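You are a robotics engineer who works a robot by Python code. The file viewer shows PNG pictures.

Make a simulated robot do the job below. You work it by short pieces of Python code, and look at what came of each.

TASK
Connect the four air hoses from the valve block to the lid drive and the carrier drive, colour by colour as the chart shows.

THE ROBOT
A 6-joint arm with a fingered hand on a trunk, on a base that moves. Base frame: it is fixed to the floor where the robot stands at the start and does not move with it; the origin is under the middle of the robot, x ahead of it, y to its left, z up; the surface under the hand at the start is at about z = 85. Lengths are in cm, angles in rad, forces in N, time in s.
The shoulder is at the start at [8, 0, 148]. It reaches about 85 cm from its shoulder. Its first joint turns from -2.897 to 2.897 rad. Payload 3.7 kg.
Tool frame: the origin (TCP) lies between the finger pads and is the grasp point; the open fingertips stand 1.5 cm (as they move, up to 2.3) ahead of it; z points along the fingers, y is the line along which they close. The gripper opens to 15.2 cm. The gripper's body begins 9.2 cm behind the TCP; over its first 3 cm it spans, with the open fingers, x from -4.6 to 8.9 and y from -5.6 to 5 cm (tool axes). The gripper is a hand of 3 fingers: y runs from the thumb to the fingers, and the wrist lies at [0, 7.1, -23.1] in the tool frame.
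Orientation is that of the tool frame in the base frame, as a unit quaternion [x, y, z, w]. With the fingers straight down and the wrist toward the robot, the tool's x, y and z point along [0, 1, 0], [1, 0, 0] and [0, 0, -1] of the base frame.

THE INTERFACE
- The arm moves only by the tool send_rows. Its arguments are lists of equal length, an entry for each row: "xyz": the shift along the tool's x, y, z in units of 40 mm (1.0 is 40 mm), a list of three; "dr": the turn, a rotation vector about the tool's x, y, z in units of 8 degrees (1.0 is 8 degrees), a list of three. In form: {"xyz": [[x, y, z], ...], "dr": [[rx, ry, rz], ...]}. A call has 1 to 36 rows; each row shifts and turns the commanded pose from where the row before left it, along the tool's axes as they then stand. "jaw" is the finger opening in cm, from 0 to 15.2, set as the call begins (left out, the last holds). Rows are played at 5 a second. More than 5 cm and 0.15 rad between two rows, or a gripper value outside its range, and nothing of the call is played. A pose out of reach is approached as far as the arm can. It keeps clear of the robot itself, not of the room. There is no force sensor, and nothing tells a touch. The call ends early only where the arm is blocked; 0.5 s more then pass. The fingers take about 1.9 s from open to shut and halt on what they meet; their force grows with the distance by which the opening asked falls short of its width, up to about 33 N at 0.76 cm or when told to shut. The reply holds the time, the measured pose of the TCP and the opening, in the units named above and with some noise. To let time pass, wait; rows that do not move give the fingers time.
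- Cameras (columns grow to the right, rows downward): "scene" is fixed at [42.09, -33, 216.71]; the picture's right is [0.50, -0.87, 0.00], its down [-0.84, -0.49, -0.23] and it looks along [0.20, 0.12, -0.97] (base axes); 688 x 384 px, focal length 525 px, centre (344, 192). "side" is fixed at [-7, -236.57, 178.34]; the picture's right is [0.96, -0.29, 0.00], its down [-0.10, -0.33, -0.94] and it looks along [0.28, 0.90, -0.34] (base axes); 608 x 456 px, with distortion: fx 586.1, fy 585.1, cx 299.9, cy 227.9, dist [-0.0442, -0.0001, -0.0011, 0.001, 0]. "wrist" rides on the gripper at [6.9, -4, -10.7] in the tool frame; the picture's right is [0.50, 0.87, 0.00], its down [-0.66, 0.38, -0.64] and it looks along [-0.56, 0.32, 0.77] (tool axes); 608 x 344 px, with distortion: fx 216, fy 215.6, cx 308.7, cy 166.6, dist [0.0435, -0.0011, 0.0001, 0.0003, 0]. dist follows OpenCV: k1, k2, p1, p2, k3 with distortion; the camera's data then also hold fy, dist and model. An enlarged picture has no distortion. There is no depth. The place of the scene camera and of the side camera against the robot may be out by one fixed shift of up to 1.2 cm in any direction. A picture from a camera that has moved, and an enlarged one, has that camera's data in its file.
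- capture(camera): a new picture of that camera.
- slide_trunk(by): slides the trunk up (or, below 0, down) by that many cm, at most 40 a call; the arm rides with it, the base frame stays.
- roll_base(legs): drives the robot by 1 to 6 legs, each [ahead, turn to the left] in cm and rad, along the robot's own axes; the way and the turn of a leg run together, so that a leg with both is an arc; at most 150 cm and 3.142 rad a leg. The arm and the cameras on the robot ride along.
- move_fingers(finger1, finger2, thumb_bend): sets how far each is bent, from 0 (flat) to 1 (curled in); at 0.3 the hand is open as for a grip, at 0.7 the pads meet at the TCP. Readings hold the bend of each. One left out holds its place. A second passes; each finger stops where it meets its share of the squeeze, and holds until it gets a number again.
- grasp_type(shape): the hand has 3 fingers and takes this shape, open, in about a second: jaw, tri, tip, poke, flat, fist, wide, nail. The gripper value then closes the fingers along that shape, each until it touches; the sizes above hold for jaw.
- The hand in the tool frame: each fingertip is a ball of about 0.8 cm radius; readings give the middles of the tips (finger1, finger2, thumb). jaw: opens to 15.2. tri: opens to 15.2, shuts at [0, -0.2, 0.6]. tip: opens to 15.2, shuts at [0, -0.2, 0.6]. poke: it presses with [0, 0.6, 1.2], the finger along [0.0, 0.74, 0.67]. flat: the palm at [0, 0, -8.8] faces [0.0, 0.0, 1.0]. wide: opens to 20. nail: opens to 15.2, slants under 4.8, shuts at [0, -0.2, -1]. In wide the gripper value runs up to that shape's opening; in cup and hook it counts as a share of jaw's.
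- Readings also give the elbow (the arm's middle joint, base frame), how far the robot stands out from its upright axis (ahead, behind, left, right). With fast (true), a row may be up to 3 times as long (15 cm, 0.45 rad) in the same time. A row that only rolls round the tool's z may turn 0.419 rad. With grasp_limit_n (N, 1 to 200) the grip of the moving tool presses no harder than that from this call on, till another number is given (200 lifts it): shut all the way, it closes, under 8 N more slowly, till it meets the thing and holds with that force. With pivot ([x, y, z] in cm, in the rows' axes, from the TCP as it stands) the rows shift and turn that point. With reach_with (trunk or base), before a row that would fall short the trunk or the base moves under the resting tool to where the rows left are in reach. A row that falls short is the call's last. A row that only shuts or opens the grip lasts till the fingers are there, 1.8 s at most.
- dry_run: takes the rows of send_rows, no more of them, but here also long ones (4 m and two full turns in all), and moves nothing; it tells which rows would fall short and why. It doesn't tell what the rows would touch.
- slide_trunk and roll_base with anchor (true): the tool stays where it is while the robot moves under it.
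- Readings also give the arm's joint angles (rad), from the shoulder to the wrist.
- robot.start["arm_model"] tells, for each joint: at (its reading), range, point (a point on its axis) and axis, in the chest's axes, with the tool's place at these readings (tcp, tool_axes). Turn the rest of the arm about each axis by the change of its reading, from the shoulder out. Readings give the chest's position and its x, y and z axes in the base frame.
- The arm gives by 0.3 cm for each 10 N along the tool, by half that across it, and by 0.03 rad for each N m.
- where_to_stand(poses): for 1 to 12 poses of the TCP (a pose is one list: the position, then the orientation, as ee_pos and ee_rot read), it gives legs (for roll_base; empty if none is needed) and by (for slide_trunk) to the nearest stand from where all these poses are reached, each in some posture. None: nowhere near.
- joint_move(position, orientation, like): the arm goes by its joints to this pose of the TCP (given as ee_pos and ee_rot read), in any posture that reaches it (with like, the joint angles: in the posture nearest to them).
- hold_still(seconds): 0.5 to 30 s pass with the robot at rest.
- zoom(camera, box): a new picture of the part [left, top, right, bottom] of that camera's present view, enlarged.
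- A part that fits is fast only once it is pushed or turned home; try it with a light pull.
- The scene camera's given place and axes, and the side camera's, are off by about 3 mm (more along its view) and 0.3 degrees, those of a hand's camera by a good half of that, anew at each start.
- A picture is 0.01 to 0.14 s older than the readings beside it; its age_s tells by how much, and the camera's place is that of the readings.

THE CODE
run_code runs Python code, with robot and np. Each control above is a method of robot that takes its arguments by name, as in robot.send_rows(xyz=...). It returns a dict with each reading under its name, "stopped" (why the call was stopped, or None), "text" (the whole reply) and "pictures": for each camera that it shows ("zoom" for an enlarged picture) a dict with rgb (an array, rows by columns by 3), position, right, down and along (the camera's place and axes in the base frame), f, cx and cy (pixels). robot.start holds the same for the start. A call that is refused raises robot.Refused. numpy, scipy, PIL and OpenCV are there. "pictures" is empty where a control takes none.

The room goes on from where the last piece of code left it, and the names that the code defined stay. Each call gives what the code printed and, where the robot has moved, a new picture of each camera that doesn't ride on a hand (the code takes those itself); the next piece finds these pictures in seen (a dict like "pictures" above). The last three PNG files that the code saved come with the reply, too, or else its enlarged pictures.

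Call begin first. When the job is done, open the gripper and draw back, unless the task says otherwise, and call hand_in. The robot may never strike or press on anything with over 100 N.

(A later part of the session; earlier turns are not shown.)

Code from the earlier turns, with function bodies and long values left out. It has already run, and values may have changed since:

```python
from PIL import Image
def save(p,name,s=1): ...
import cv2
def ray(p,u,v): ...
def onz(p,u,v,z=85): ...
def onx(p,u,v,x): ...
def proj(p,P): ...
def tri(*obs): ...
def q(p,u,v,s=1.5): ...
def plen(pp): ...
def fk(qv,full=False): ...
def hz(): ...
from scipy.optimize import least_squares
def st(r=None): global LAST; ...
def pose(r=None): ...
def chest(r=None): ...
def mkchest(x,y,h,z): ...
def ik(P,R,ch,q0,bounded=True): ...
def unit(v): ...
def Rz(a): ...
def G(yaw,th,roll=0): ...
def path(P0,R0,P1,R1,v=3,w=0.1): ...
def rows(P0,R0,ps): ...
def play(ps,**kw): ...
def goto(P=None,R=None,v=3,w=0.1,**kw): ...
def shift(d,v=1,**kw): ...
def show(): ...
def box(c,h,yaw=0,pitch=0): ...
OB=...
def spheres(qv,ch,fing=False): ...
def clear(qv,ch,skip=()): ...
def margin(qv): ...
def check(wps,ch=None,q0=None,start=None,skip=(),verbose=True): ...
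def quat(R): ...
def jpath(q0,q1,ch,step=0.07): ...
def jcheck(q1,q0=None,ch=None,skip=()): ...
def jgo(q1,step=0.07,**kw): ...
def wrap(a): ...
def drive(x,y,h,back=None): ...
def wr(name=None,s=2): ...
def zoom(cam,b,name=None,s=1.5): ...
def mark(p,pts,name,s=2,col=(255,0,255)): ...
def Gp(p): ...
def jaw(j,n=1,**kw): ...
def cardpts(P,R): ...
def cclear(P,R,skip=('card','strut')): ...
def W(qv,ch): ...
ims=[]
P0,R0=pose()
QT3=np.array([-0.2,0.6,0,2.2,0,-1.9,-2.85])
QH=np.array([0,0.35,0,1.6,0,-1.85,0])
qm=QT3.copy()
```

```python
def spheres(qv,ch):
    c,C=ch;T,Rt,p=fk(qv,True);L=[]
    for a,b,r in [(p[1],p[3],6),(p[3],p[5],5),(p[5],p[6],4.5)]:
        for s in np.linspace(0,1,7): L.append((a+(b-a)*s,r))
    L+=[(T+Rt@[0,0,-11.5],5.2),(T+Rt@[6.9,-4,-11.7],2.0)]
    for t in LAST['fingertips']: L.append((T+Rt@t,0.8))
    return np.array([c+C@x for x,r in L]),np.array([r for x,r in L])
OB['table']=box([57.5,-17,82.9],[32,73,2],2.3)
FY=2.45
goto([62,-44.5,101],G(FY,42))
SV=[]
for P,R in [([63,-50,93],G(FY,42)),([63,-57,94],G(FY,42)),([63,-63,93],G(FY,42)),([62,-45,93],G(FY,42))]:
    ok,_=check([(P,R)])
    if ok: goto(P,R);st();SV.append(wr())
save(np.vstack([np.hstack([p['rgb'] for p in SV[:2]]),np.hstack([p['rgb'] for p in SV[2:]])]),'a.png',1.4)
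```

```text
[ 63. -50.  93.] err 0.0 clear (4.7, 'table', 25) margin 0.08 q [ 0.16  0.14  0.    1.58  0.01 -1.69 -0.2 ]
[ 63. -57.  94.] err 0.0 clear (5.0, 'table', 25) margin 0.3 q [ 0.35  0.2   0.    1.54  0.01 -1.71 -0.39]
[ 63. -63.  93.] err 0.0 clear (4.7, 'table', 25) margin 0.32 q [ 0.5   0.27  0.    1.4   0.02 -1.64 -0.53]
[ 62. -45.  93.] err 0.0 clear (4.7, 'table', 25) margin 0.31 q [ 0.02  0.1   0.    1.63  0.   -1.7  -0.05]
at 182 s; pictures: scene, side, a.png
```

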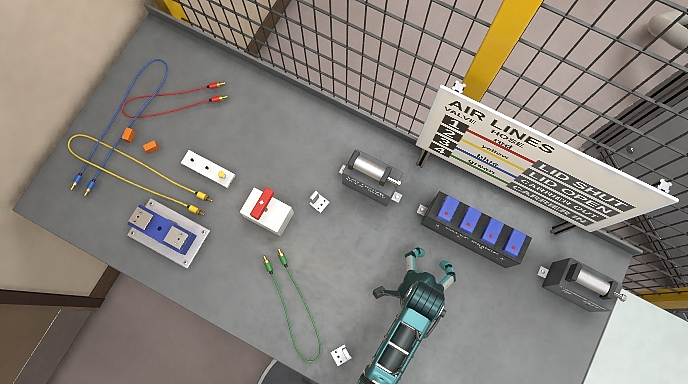

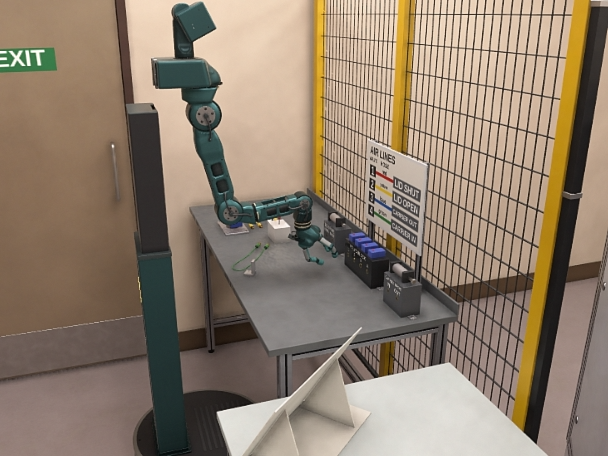

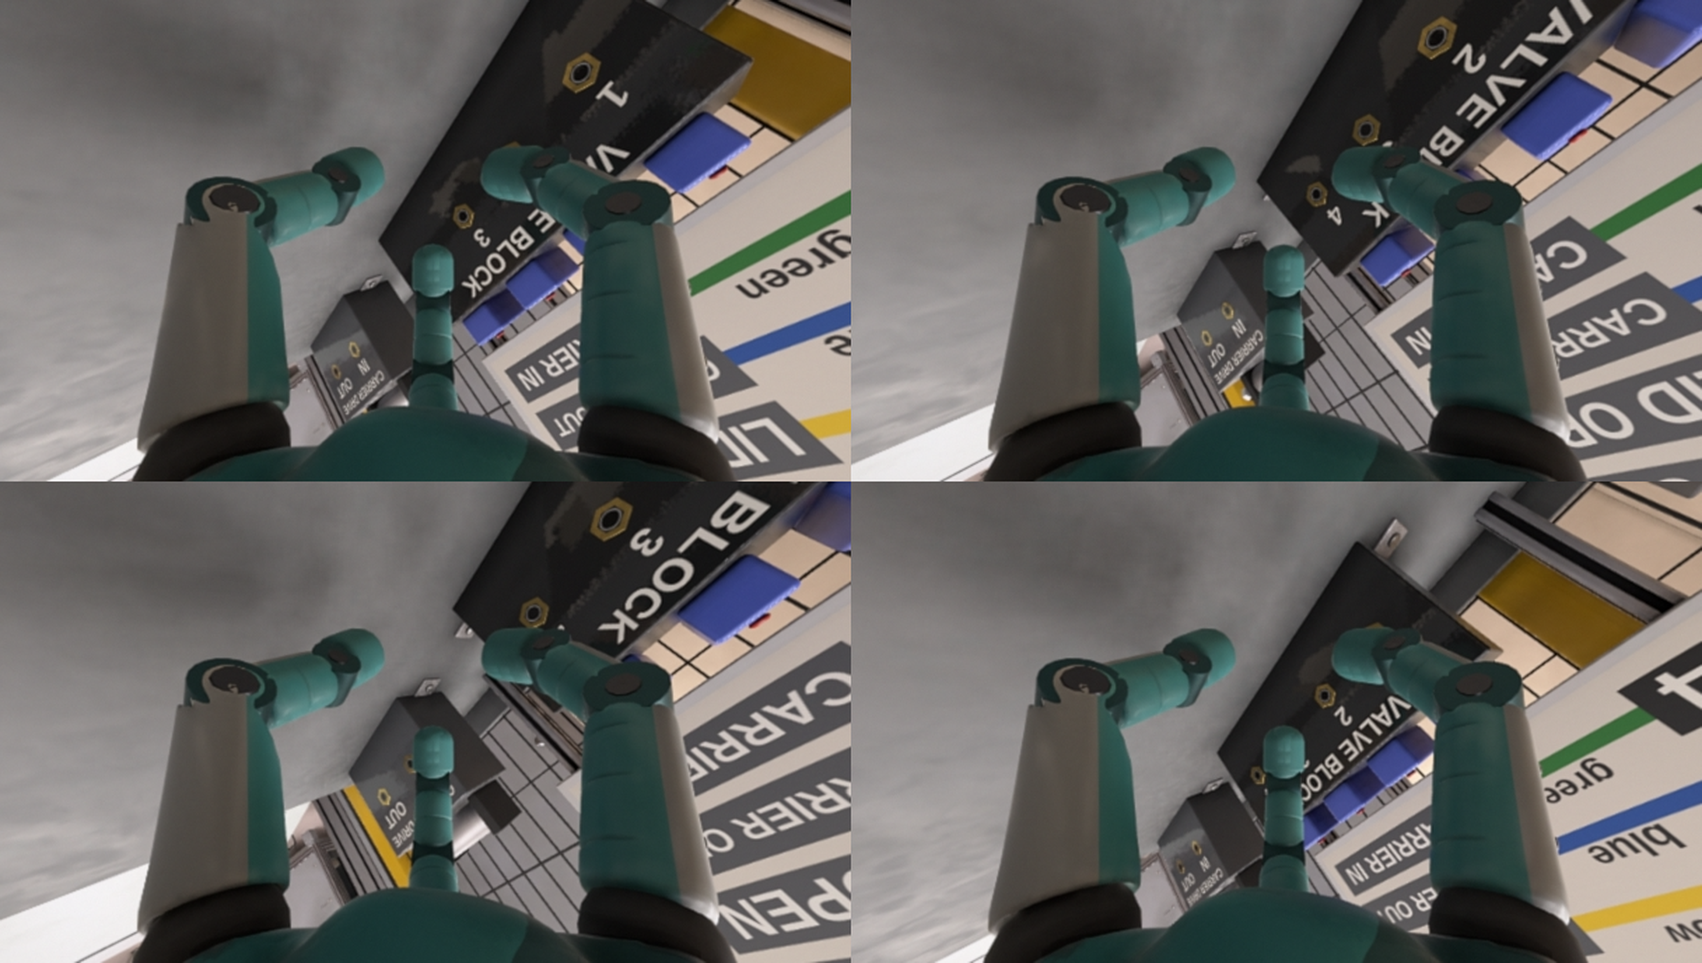

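```python
NF=np.array([np.cos(np.radians(FY)),np.sin(np.radians(FY)),0]);LF=np.array([-NF[1],NF[0],0]);UP=np.array([0,0,1.])
PORT=dict(LO=[70.8,-19.4,90.3],LS=[71.0,-25.0,90.3],V1=[71.75,-41.7,90.3],V2=[72,-47.3,90.3],V3=[72.2,-52.9,90.3],V4=[72.45,-58.5,90.3],CI=[73.15,-75.2,90.3],CO=[73.4,-80.8,90.3])
PORT={k:np.array(v) for k,v in PORT.items()}
def rect(p,C,a,b,ha,hb,ppc=40):
    na,nb=int(2*ha*ppc)+1,int(2*hb*ppc)+1
    A,Bm=np.meshgrid(np.linspace(-ha,ha,na),np.linspace(-hb,hb,nb))
    X=C+A[...,None]*a+Bm[...,None]*b
    uv=proj(p,X.reshape(-1,3)).reshape(nb,na,2).astype(np.float32)
    return cv2.remap(p['rgb'],uv[...,0],uv[...,1],cv2.INTER_CUBIC)
for P,R in [([62,-75,94],G(FY,42)),([62,-84,94],G(FY,42)),([60,-80,97],G(FY-20,42))]:
    ok,_=check([(P,R)])
    if ok: goto(P,R);st();SV.append(wr())
goto([58,-45,100],G(FY,42))
for P,R in [([60,-33,97],G(FY,42)),([62,-29,95],G(FY,42)),([60,-24,98],G(FY+10,42))]:
    ok,_=check([(P,R)])
    if ok: goto(P,R);st();SV.append(wr())
rowsim=[]
for p in SV:
    rowsim.append(np.hstack([rect(p,PORT[k],-LF,-UP,1.6,1.6,30) for k in PORT]))
save(np.vstack(rowsim),'a.png',1.2)
```

```text
[ 62. -75.  94.] err 0.0 clear (4.6, 'table', 25) margin 0.31 q [ 0.75  0.48  0.    1.1   0.02 -1.56 -0.78]
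[ 62. -84.  94.] err 0.0 clear (5.6, 'table', 25) margin 0.26 q [ 0.88  0.89  0.    0.3   0.03 -1.17 -0.92]
[ 60. -80.  97.] err 0.0 clear (6.7, 'table', 25) margin 0.33 q [ 0.8   0.47  0.    1.24  0.02 -1.67 -0.48]
[ 60. -33.  97.] err 0.0 clear (8.7, 'table', 25) margin 0.05 q [-0.34  0.12  0.    1.76 -0.01 -1.85  0.31]
[ 62. -29.  95.] err 0.0 clear (6.7, 'table', 25) margin 0.21 q [-0.43  0.21  0.    1.57 -0.01 -1.74  0.39]
[ 60. -24.  98.] err 0.0 clear (8.0, 'lid', 24) margin 0.16 q [-0.53  0.22  0.    1.67 -0.01 -1.85  0.32]
at 197 s; pictures: scene, side, a.png
```

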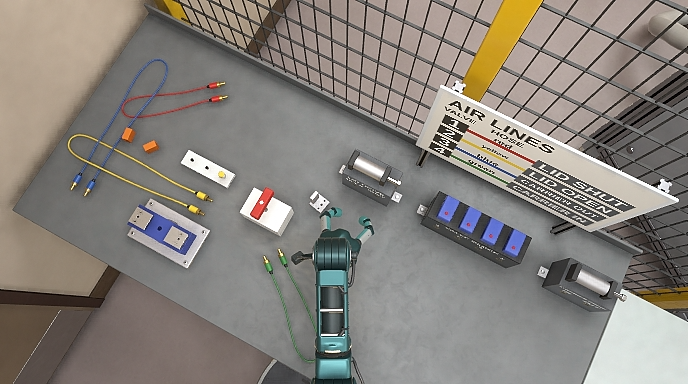

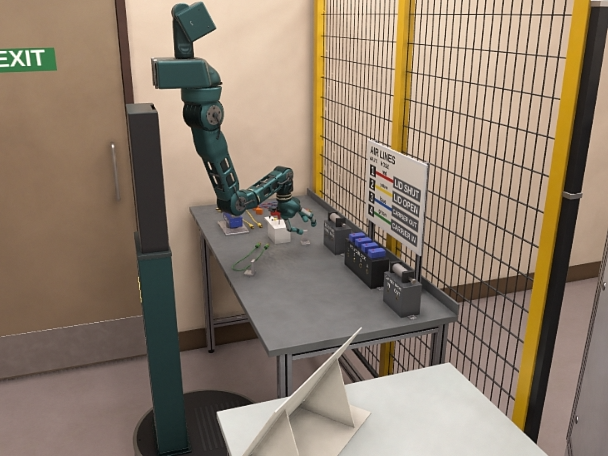

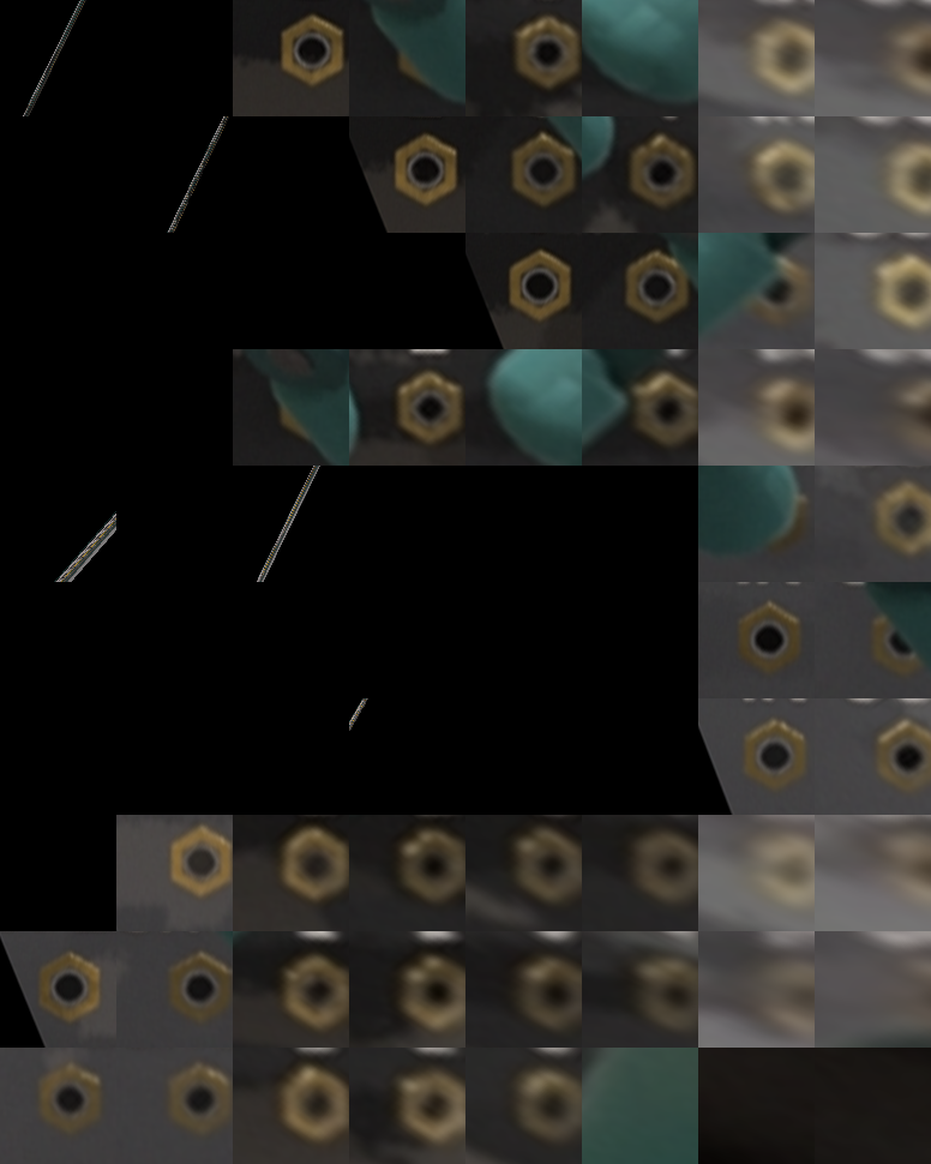

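```python
def hexmask(ppc=40,n=48):
    y,x=np.mgrid[-n:n+1,-n:n+1]/ppc
    h=np.max([np.abs(x*np.cos(a)+y*np.sin(a)) for a in np.radians([0,60,120])],0)
    return cv2.GaussianBlur(((h<0.85)&(np.hypot(x,y)>0.52)).astype(np.float32),(0,0),2.5)
HM=hexmask()
def findport(p,C,rng=1.2):
    im=rect(p,C,-LF,-UP,1.2+rng,1.2+rng,40).astype(np.float32)
    br=np.clip(im[...,0]-im[...,2],0,None)
    m=cv2.matchTemplate(br,HM,cv2.TM_CCOEFF_NORMED);_,s,_,(i,j)=cv2.minMaxLoc(m)
    c=(m.shape[1]-1)/2
    X=C-LF*(i-c)/40-UP*(j-c)/40
    return X,s
OBS=[]
for k in PORT:
    ob=[]
    for i,p in enumerate(SV):
        if np.linalg.norm(PORT[k]-p['position'])>32 or (PORT[k]-p['position'])@p['along']<5: continue
        X,s=findport(p,PORT[k]+[0,-.6,.2])
        if s>0.85: ob.append((p,*proj(p,X)));OBS.append((k,i,proj(p,X)))
    print(k,len(ob),tri(*ob) if len(ob)>1 else None)
def fit():
    ks=list(PORT)
    def pts(x):
        n=np.array([np.cos(x[3]),np.sin(x[3]),0]);l=np.array([-n[1],n[0],0]);c=x[:3];sp=x[4]
        return dict(V1=c+1.5*sp*l,V2=c+.5*sp*l,V3=c-.5*sp*l,V4=c-1.5*sp*l,LO=c+(x[5]+sp/2)*l+x[7]*n,LS=c+(x[5]-sp/2)*l+x[7]*n,CI=c-(x[6]-sp/2)*l+x[8]*n,CO=c-(x[6]+sp/2)*l+x[8]*n)
    def f(x):
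        Q=pts(x);return np.concatenate([proj(SV[i],Q[k])-uv for k,i,uv in OBS]+[x[7:9]*5])
    s=least_squares(f,[72,-50,90.5,.043,5.56,28,28,0,0]);print(s.x.round(3).tolist(),np.abs(s.fun).mean(),np.abs(s.fun).max());return pts(s.x),s.x
PW,xx=fit();print(PW,np.degrees(xx[3]))
```

```text
LO 2 (array([ 71.07, -19.71,  90.29]), [0.06, 0.06])
LS 3 (array([ 71.21, -25.74,  90.39]), [0.11, 0.11, 0.02])
V1 3 (array([ 71.7 , -42.31,  90.46]), [0.08, 0.11, 0.19])
V2 2 (array([ 71.91, -47.84,  90.43]), [0.06, 0.06])
V3 3 (array([ 71.88, -53.4 ,  90.59]), [0.03, 0.02, 0.02])
V4 2 (array([ 71.98, -58.89,  90.61]), [0.0, 0.0])
CI 2 (array([ 72.85, -75.61,  90.52]), [0.02, 0.02])
CO 2 (array([ 72.68, -81.35,  90.75]), [0.01, 0.01])
[71.818, -50.618, 90.582, 0.037, 5.616, 27.918, 27.867, -0.124, -0.077] 0.913931996466161 3.6172452080619166
{'V1': array([ 71.51, -42.2 ,  90.58]), 'V2': array([ 71.71, -47.81,  90.58]), 'V3': array([ 71.92, -53.42,  90.58]), 'V4': array([ 72.13, -59.04,  90.58]), 'LO': array([ 70.56, -19.92,  90.58]), 'LS': array([ 70.76, -25.53,  90.58]), 'CI': array([ 72.67, -75.66,  90.58]), 'CO': array([ 72.88, -81.28,  90.58])} 2.1209164765586572
at 197 s; pictures: none, as the robot has not moved
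```

```python
PORT={k:v+[0.05,0,-0.05] for k,v in PW.items()};FY=2.3
NF=np.array([np.cos(np.radians(FY)),np.sin(np.radians(FY)),0]);LF=np.array([-NF[1],NF[0],0])
COFF=dict(scene=np.array([-.45,-.58,-.68]),side=np.array([-.45,-.58,-.68]))
def zoom(cam,b,name=None,s=1.5):
    p=dict(robot.zoom(camera=cam,box=[float(x) for x in b])['pictures']['zoom'])
    if cam in COFF: p['position']=p['position']+COFF[cam]
    if name: save(p,name,s)
    return p
def zat(cam,X,half=None,name=None,s=1.5):
    "enlarged picture about the point X"
    if cam=='wrist': p=wr();half=half or 50
    else:
        p=dict(robot.start['pictures'][cam]);p['position']=p['position']+COFF[cam];half=half or (57 if cam=='scene' else 50)
    H,Wd=p['rgb'].shape[:2];u,v=proj(p,X);hv=half*H/Wd
    u=np.clip(u,half,Wd-half);v=np.clip(v,hv,H-hv)
    return zoom(cam,[u-half,v-hv,u+half,v+hv],name,s)
goto([55,-35,102],G(FY+10,48))
X=np.array([46,-11.5,85.75])
zg=zat('scene',X)
def top(p,C,h=6,ppc=40,yaw=0):
    a=Rz(np.radians(yaw));return rect(p,np.array(C,float),-a[:,1],-a[:,0],h,h,ppc)
save(top(zg,X,6,60),'a.png')
zz=zat('side',PORT['V3']);mark(zz,list(PORT.values()),'b.png',1.5)
zz=zat('scene',PORT['V3'],70);mark(zz,list(PORT.values()),'c.png',1.5)
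```

```text
at 199 s; pictures: scene, side, a.png, b.png, c.png
```

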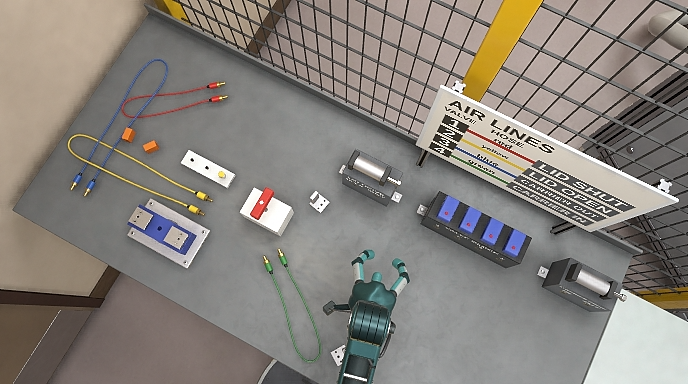

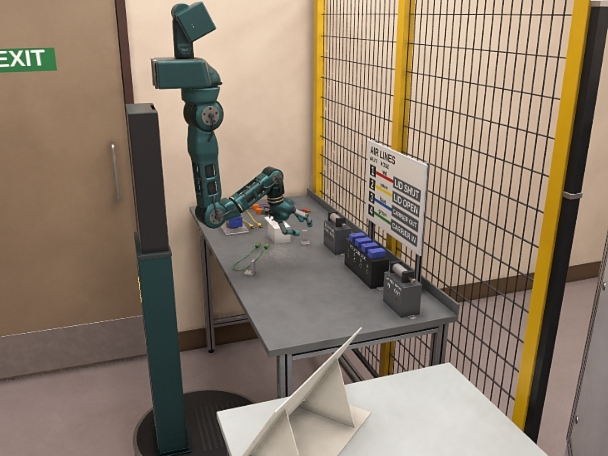

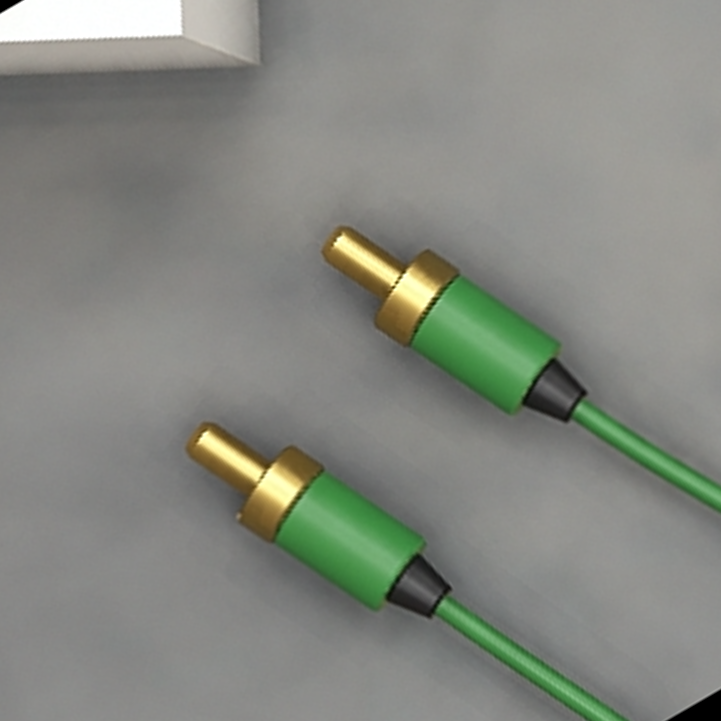

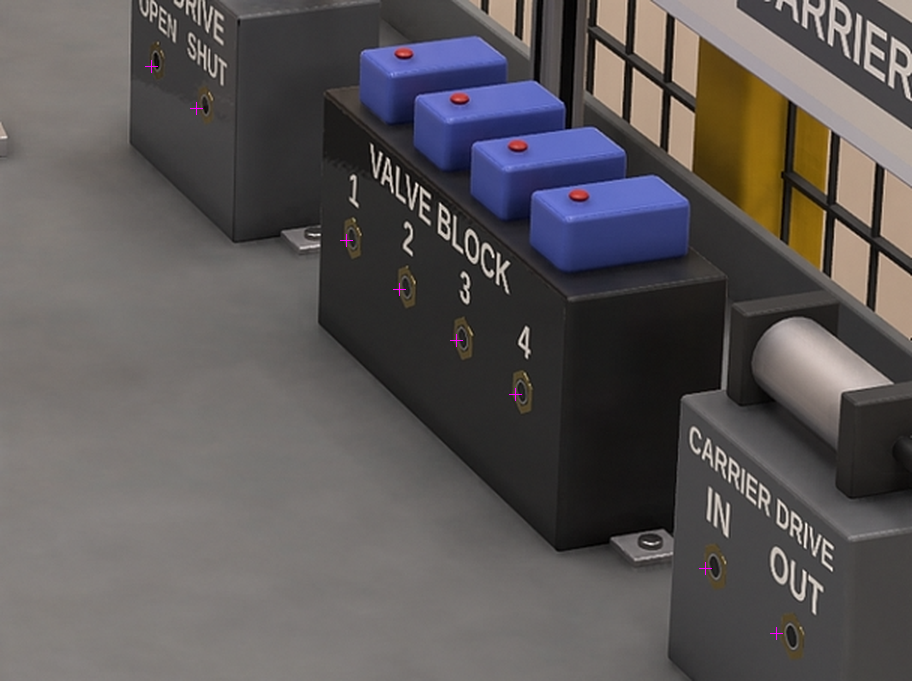

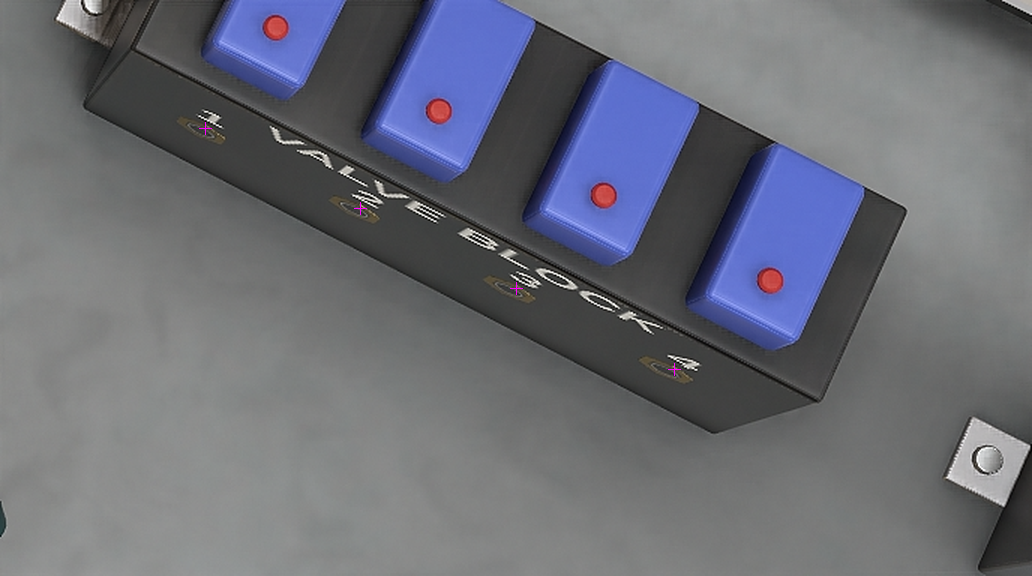

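```python
PP=np.array([0,0.75,0.6])   # pinch point in the tool frame
def dirv(yaw,pitch=0): a,b=np.radians([yaw,pitch]);return np.array([np.cos(a)*np.cos(b),np.sin(a)*np.cos(b),np.sin(b)])
def fromtop(C,u,v,h=6,ppc=60,yaw=0):
    a=Rz(np.radians(yaw));return np.array(C,float)-a[:,1]*(u/ppc-h)-a[:,0]*(v/ppc-h)
def fing(**kw):
    st(robot.move_fingers(**kw));st();print('bend',LAST['bend'],LAST['fingertips'])
SEG=[(0,1.5,.35),(1.5,2.2,.75),(2.2,4.3,.7),(4.3,5.0,.33)]
def wire(p,tip,a,s=1.5,im=None,col=(255,0,255)):
    if im is None: im=np.array(Image.fromarray(p['rgb']).resize((int(p['rgb'].shape[1]*s),int(p['rgb'].shape[0]*s)),Image.LANCZOS))
    e1=unit(np.cross(a,tip-p['position']));e2=np.cross(a,e1)
    def L(X): cv2.polylines(im,[np.round(((proj(p,X)+.5)*s-.5)*8).astype(np.int32)],False,col,1,cv2.LINE_AA,3)
    t=np.linspace(0,2*np.pi,25)[:,None]
    for s0,s1,r in SEG[:3]:
        for sg in (1,-1): L(np.array([tip-a*s0+sg*r*e1,tip-a*s1+sg*r*e1]))
        L(tip-a*s0+r*(np.cos(t)*e1+np.sin(t)*e2))
    L(tip-a*4.3+.7*(np.cos(t)*e1+np.sin(t)*e2))
    return im
tip=fromtop(X,328,240);end=fromtop(X,578,406);a=unit(tip-end);yaw=np.degrees(np.arctan2(a[1],a[0]));print(tip,yaw)
fing(thumb_bend=1.0);fing(finger1=0.6,finger2=0.6)
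TH=38
R=G(yaw,TH);pin=tip-3.3*a;Pp=pin-R@PP
ok,_=check([(Pp+[0,0,10],R),(Pp+[0,0,3],R)])
if ok: goto(Pp+[0,0,10],R);goto(Pp+[0,0,3],R,v=2)
st();show()
z=zat('wrist',pin,100);save(wire(z,tip,a),'a.png')
z=zat('side',pin);save(wire(z,tip,a),'b.png')
z=zat('scene',pin);save(wire(z,tip,a),'c.png')
```

```text
[ 48.   -10.97  85.75] 56.415839524407026
bend [0.57, 0.57, 1.0] [[2.81, 1.64, 0.61], [-2.81, 1.59, 0.61], [0.0, 2.71, -4.37]]
bend [0.6, 0.6, 1.0] [[2.44, 1.4, 0.62], [-2.37, 1.35, 0.62], [0.03, 3.01, -3.96]]
[ 45.64 -14.52  95.76] err 0.0 clear (8.4, 'key', 24) margin 0.08 q [-0.8   0.08  0.    1.79 -0.01 -1.9  -0.18]
[ 45.64 -14.52  88.76] err 0.0 clear (3.4, 'table', 24) margin 0.19 q [-0.8   0.07  0.    1.53 -0.01 -1.64 -0.18]
t 206.0 tcp [45.57, -14.39, 88.94] q [-0.792, 0.072, 0.0, 1.534, 0.0, -1.641, -0.187] base [10.52, -45.08, 0.007] chest z 147.72 tips [[2.44, 1.4, 0.62], [-2.37, 1.35, 0.62], [-0.05, 2.89, -3.93]]
at 206 s; pictures: scene, side, a.png, b.png, c.png
```

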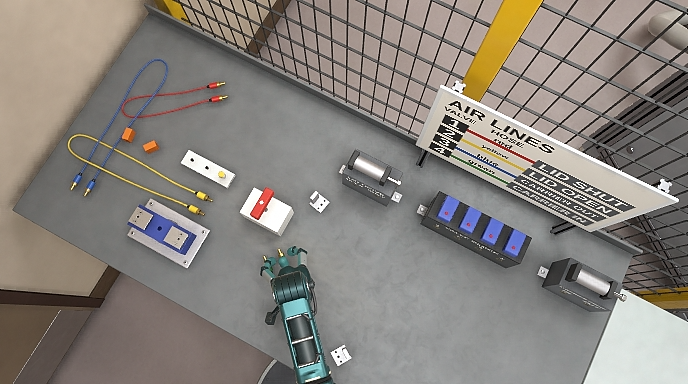

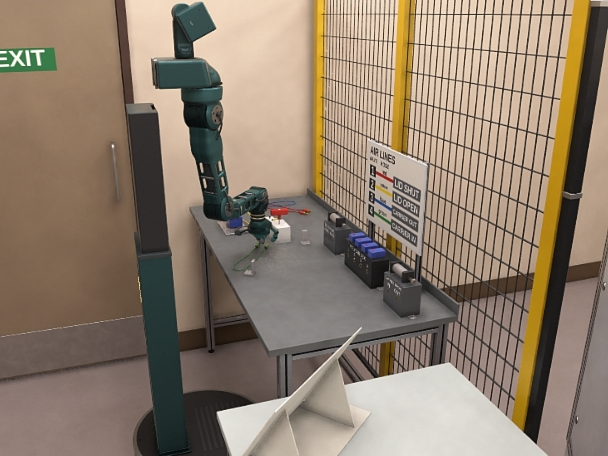

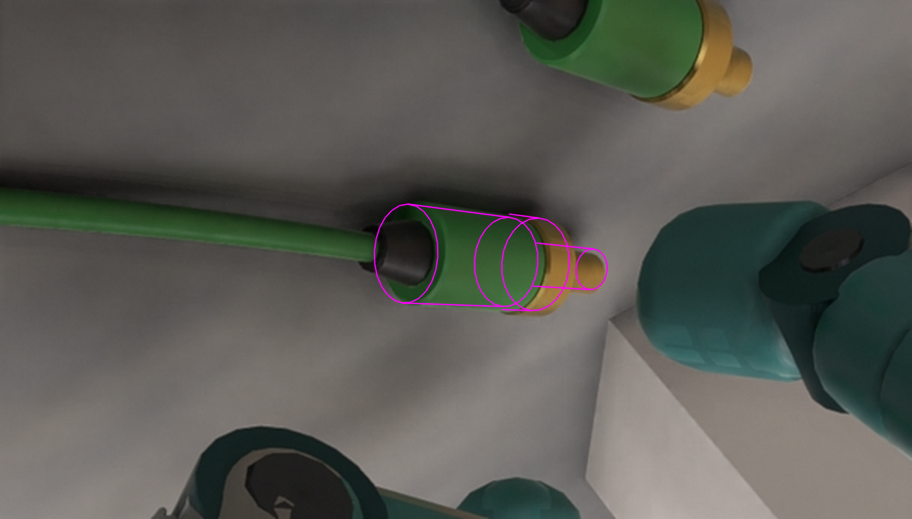

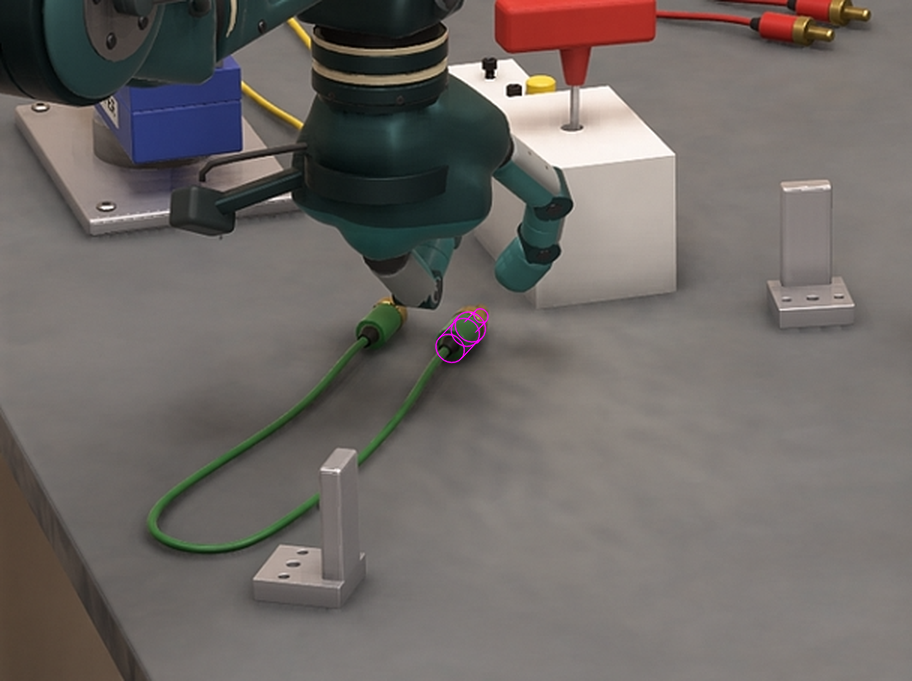

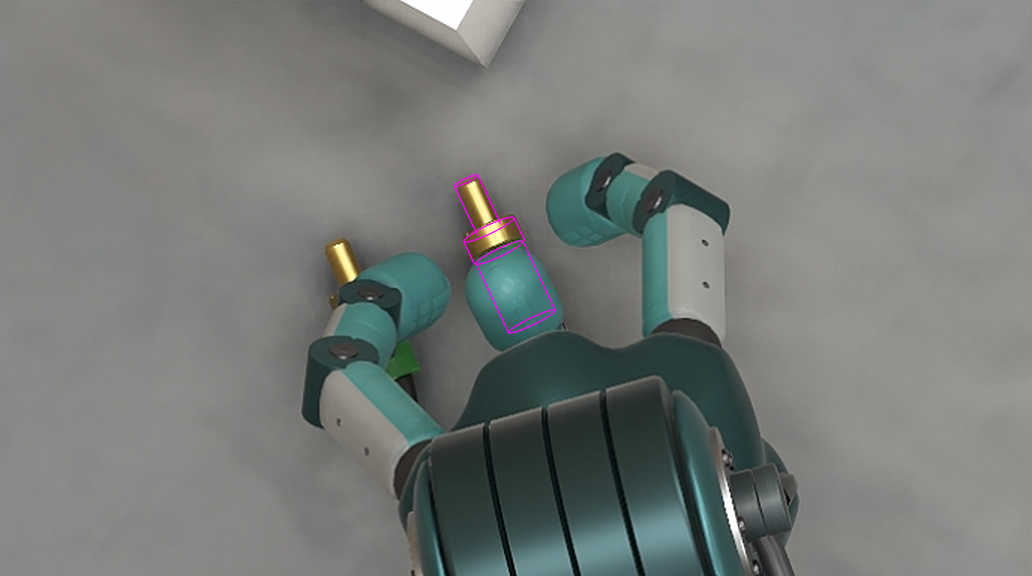

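```python
def pinchpt():
    P0,R0=pose();t=np.array(LAST['fingertips']);return P0+R0@((t[0]+t[1])/2)
goto(Pp+[0,0,0.1],R,v=0.7);st();show()
z1=zat('wrist',pin,70)
fing(finger1=0.7,finger2=0.7);show();print(pinchpt())
z2=zat('wrist',pin,70)
P0,R0=pose();TIP_T=R0.T@(tip-P0);AX_T=R0.T@a
def held():
    P0,R0=pose();return P0+R0@TIP_T,R0@AX_T
shift([0,0,3],v=0.5);st();show()
z3=zat('wrist',pinchpt(),70)
save(np.hstack([wire(z1,tip,a,1),wire(z2,tip,a,1),wire(z3,*held(),1)]),'a.png')
z=zat('side',pinchpt());save(wire(z,*held()),'b.png')
z=zat('scene',pinchpt());save(wire(z,*held()),'c.png')
```

```text
t 207.9 tcp [45.74, -14.76, 85.73] q [-0.794, 0.087, 0.0, 1.398, -0.009, -1.522, -0.185] base [10.52, -45.08, 0.007] chest z 147.72 tips [[2.44, 1.4, 0.62], [-2.37, 1.35, 0.62], [-0.01, 2.99, -3.98]]
bend [0.64, 0.64, 0.99] [[1.33, 0.8, 1.14], [-1.26, 0.79, 1.07], [-0.02, 3.02, -3.96]]
t 209.5 tcp [45.76, -14.59, 86.42] q [-0.792, 0.082, 0.0, 1.419, -0.007, -1.524, -0.185] base [10.52, -45.08, 0.007] chest z 147.72 tips [[1.33, 0.8, 1.14], [-1.26, 0.79, 1.07], [-0.02, 3.02, -3.96]]
[ 46.46 -13.48  86.05]
off by [-0.07  0.01 -0.87] 0.9
t 211.7 tcp [45.7, -14.56, 88.53] q [-0.794, 0.077, 0.0, 1.52, -0.009, -1.635, -0.185] base [10.52, -45.08, 0.007] chest z 147.66 tips [[1.33, 0.8, 1.14], [-1.3, 0.65, 1.06], [0.01, 2.99, -3.99]]
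at 214 s; pictures: scene, side, a.png, b.png, c.png
```

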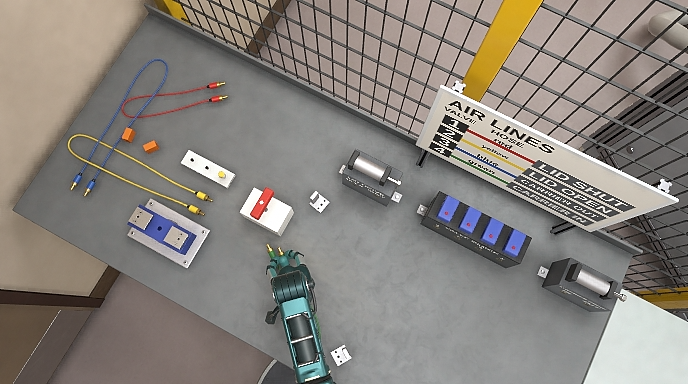

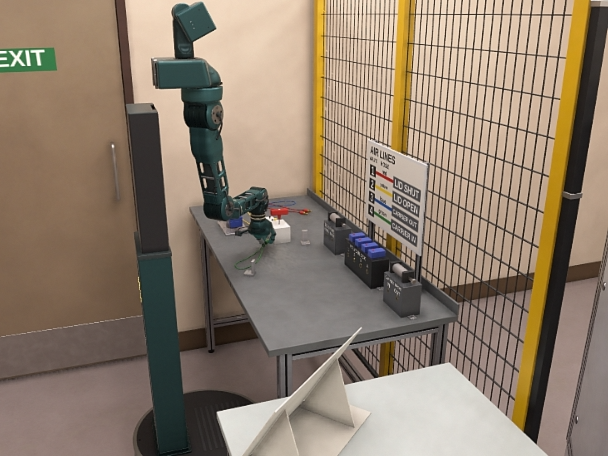

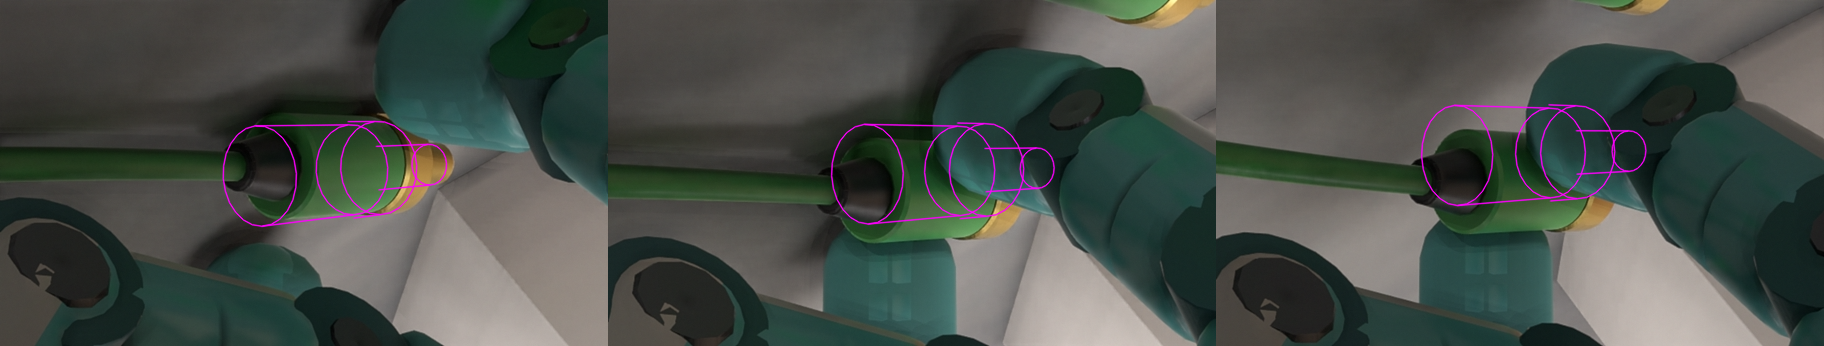

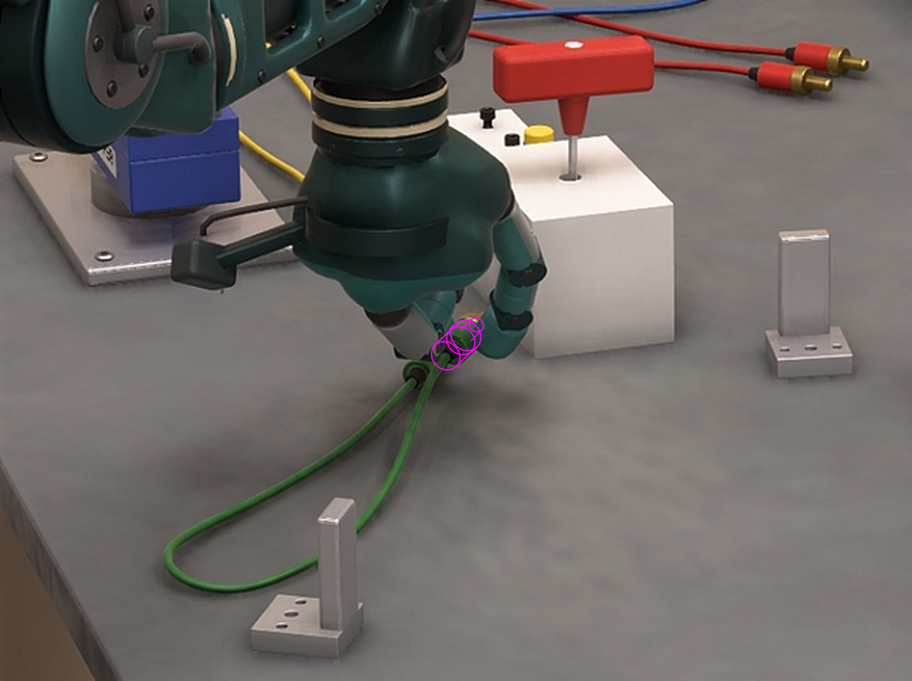

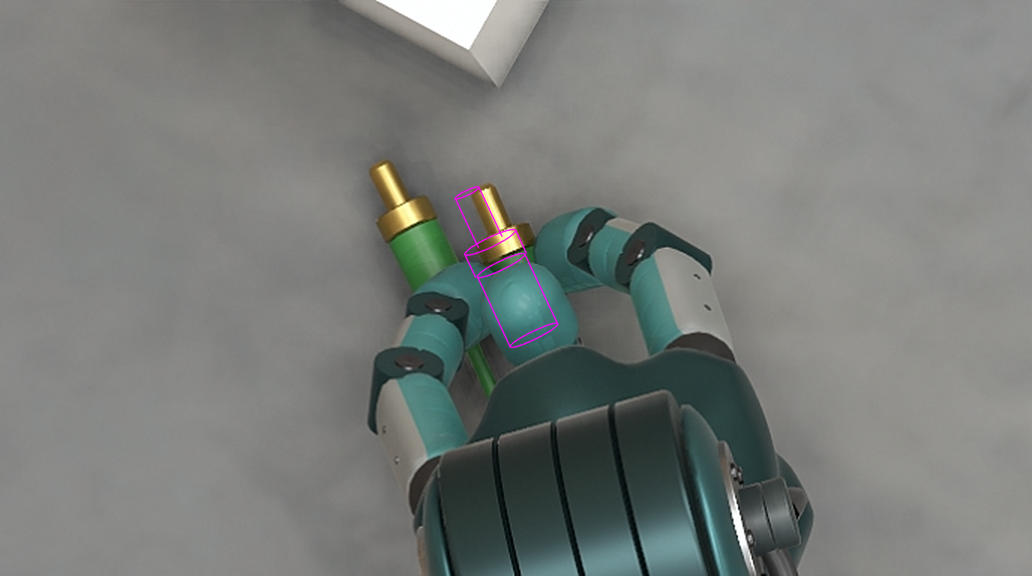

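```python
P0,R0=pose()
wp=[(P0+[3,0,8],G(yaw,42)),([54,-17,108],G(40,55))]
ok,_=check(wp)
if ok:
    for P,R in wp: goto(P,R,v=1.2,w=0.05)
st();show()
z=zat('wrist',pinchpt(),70);save(wire(z,*held()),'a.png')
z=zat('side',pinchpt()+[-8,0,-10],80);save(wire(z,*held()),'b.png')
```

```text
[ 48.7  -14.56  96.53] err 0.0 clear (5.1, 'table', 24) margin 0.17 q [-0.72  0.1   0.    1.77  0.01 -1.83 -0.25]
[ 54. -17. 108.] err 0.0 clear (6.5, 'key', 23) margin 0.06 q [-0.64  0.11  0.    2.1   0.01 -1.95 -0.04]
off by [-0.04  0.15  0.28] 0.3
t 222.3 tcp [54.1, -17.15, 107.82] q [-0.637, 0.105, 0.0, 2.098, 0.016, -1.936, -0.047] base [10.52, -45.08, 0.007] chest z 147.66 tips [[1.33, 0.8, 1.14], [-1.3, 0.65, 1.06], [0.0, 2.91, -4.03]]
at 223 s; pictures: scene, side, a.png, b.png
```

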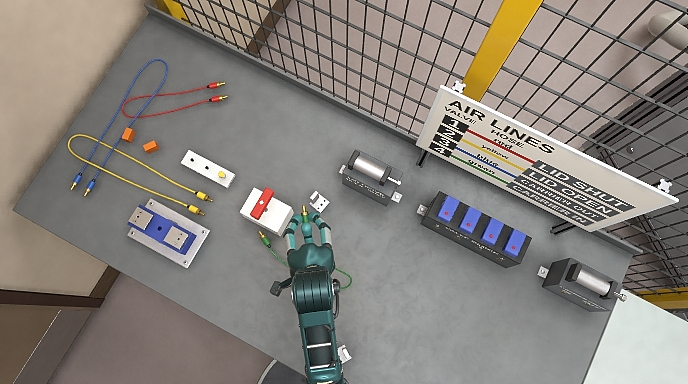

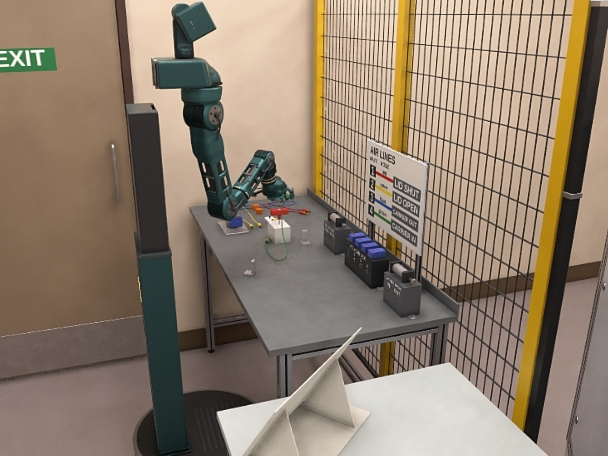

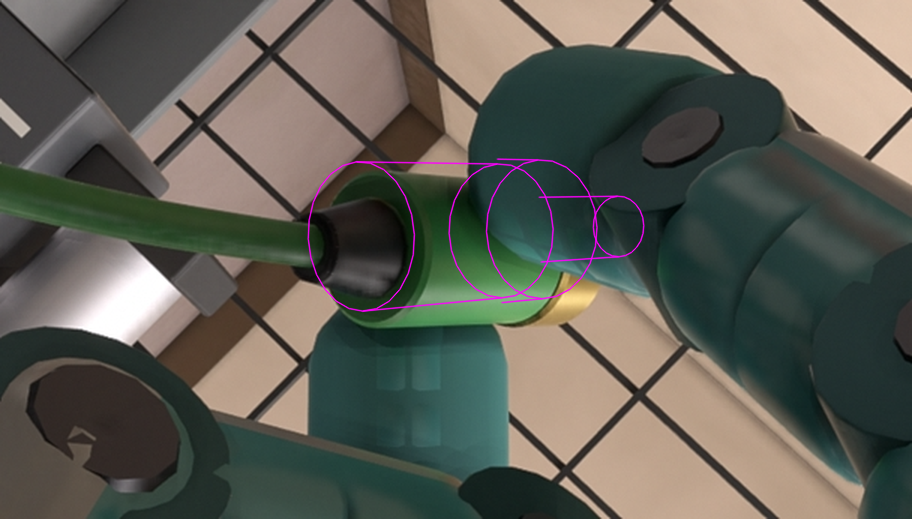

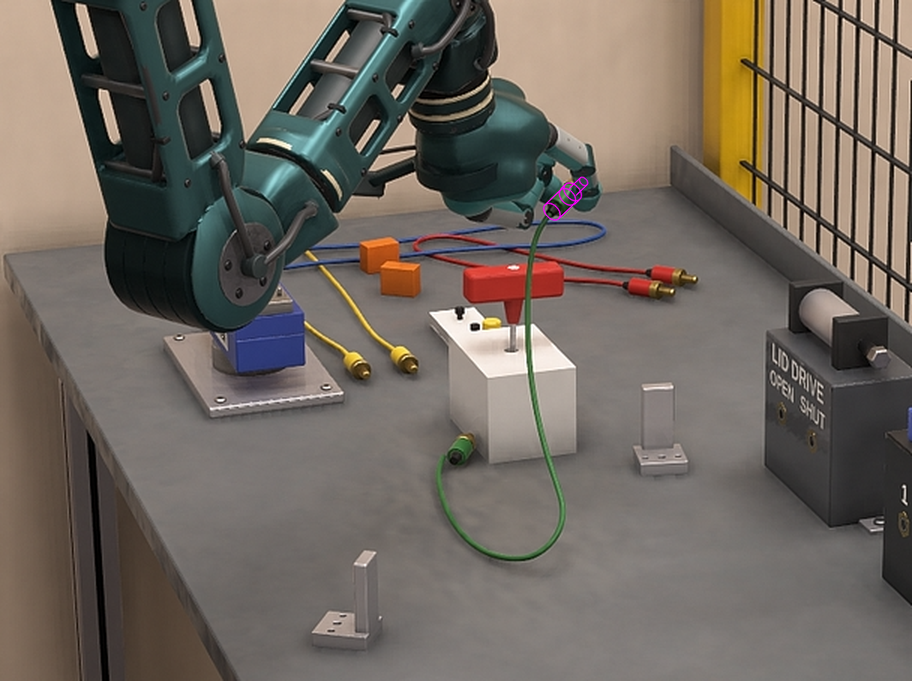

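```python
wp=[([58,-32,107],G(20,53)),([60,-50,103],G(FY,48))]
ok,_=check(wp)
if ok:
    for P,R in wp: goto(P,R,v=1.5,w=0.05)
def drive(x,y,h,back=None,anchor=False):
    x0,y0,h0=LAST['robot x, y, heading'];d=np.hypot(x-x0,y-y0);h=np.radians(h);legs=[]
    if d>0.7:
        a=np.arctan2(y-y0,x-x0)
        if back is None: back=abs(wrap(a-h0))+abs(wrap(h-a))>abs(wrap(a+np.pi-h0))+abs(wrap(h-a-np.pi))
        if back: a+=np.pi;d=-d
        if abs(wrap(a-h0))>.01: legs.append([0,wrap(a-h0)])
        legs.append([d,0]);h0=a
    if abs(wrap(h-h0))>.01: legs.append([0,wrap(h-h0)])
    kw=dict(anchor=True) if anchor else {}
    r=st(robot.roll_base(legs=[[float(a),float(b)] for a,b in legs],**kw))
    print('drive',r['stopped'],r['robot x, y, heading']);return r
drive(10,-58,-20,anchor=True);show()
```

```text
[ 58. -32. 107.] err 0.0 clear (13.0, 'key', 23) margin 0.02 q [-0.29  0.03  0.    2.19  0.01 -1.99 -0.04]
[ 60. -50. 103.] err 0.0 clear (10.6, 'valve', 23) margin 0.02 q [ 0.2   0.05  0.    2.04  0.03 -1.95 -0.21]
drive None [9.44, -57.75, -0.375]
t 259.9 tcp [59.78, -49.53, 102.84] q [-0.707, 0.122, 0.0, 1.944, -0.035, -1.934, 0.264] base [9.44, -57.75, -0.375] chest z 147.69 tips [[1.33, 0.8, 1.14], [-1.2, 0.7, 1.0], [0.06, 2.99, -4.03]]
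at 260 s; pictures: scene, side
```

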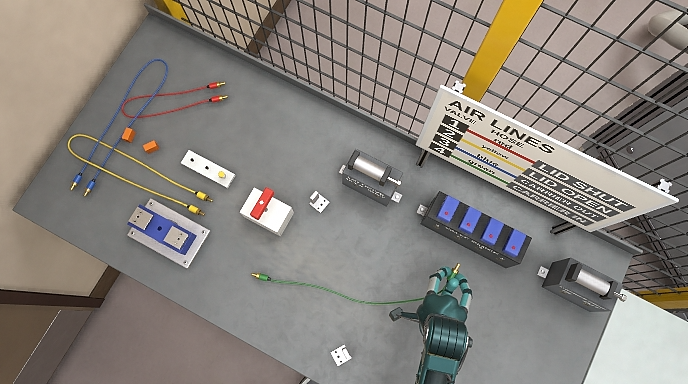

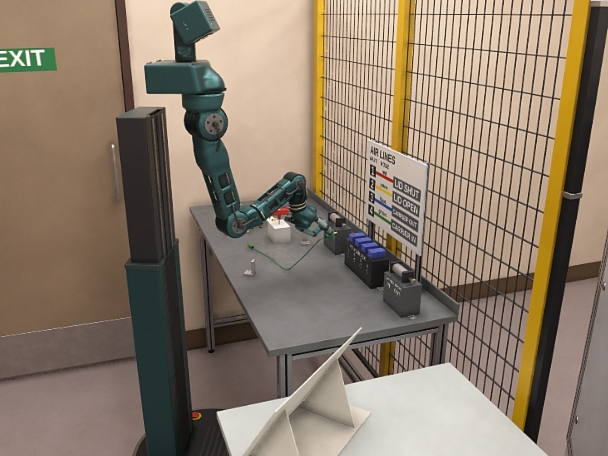

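```python
goto([58,-56,100],G(FY,44),v=1.5)
REF={};ims={'side':[],'scene':[]}
for k in PORT:
    for cam in ('side','scene'):
        z=zat(cam,PORT[k]);X,s=findport(z,PORT[k],rng=1.6)
        REF[k,cam]=PORT[k]-X
        ims[cam].append(rect(z,X,-LF,-UP,1.5,1.5,50));cv2.circle(ims[cam][-1],(75,75),22,(255,0,255),1)
        print(k,cam,(X-PORT[k])@np.array([LF,UP]).T,round(s,2))
save(np.vstack([np.hstack(ims['side']),np.hstack(ims['scene'])]),'a.png',1.3)
```

```text
V1 side [-0.7  0.4] 0.93
V1 scene [ 0.02 -0.4 ] 0.89
V2 side [-0.68  0.4 ] 0.93
V2 scene [ 0.08 -0.5 ] 0.9
V3 side [-0.65  0.38] 0.92
V3 scene [ 0.1  -0.55] 0.88
V4 side [-0.65  0.35] 0.94
V4 scene [ 0.15 -0.55] 0.89
LO side [-1.6 -0.5] 0.34
LO scene [0.18 0.28] 0.91
LS side [-1.13  0.58] 0.66
LS scene [-0.15  0.22] 0.92
CI side [-0.77  0.45] 0.95
CI scene [ 0.32 -0.4 ] 0.91
CO side [-1.15  0.42] 0.96
CO scene [-0.05 -0.45] 0.91
at 263 s; pictures: scene, side, a.png
```

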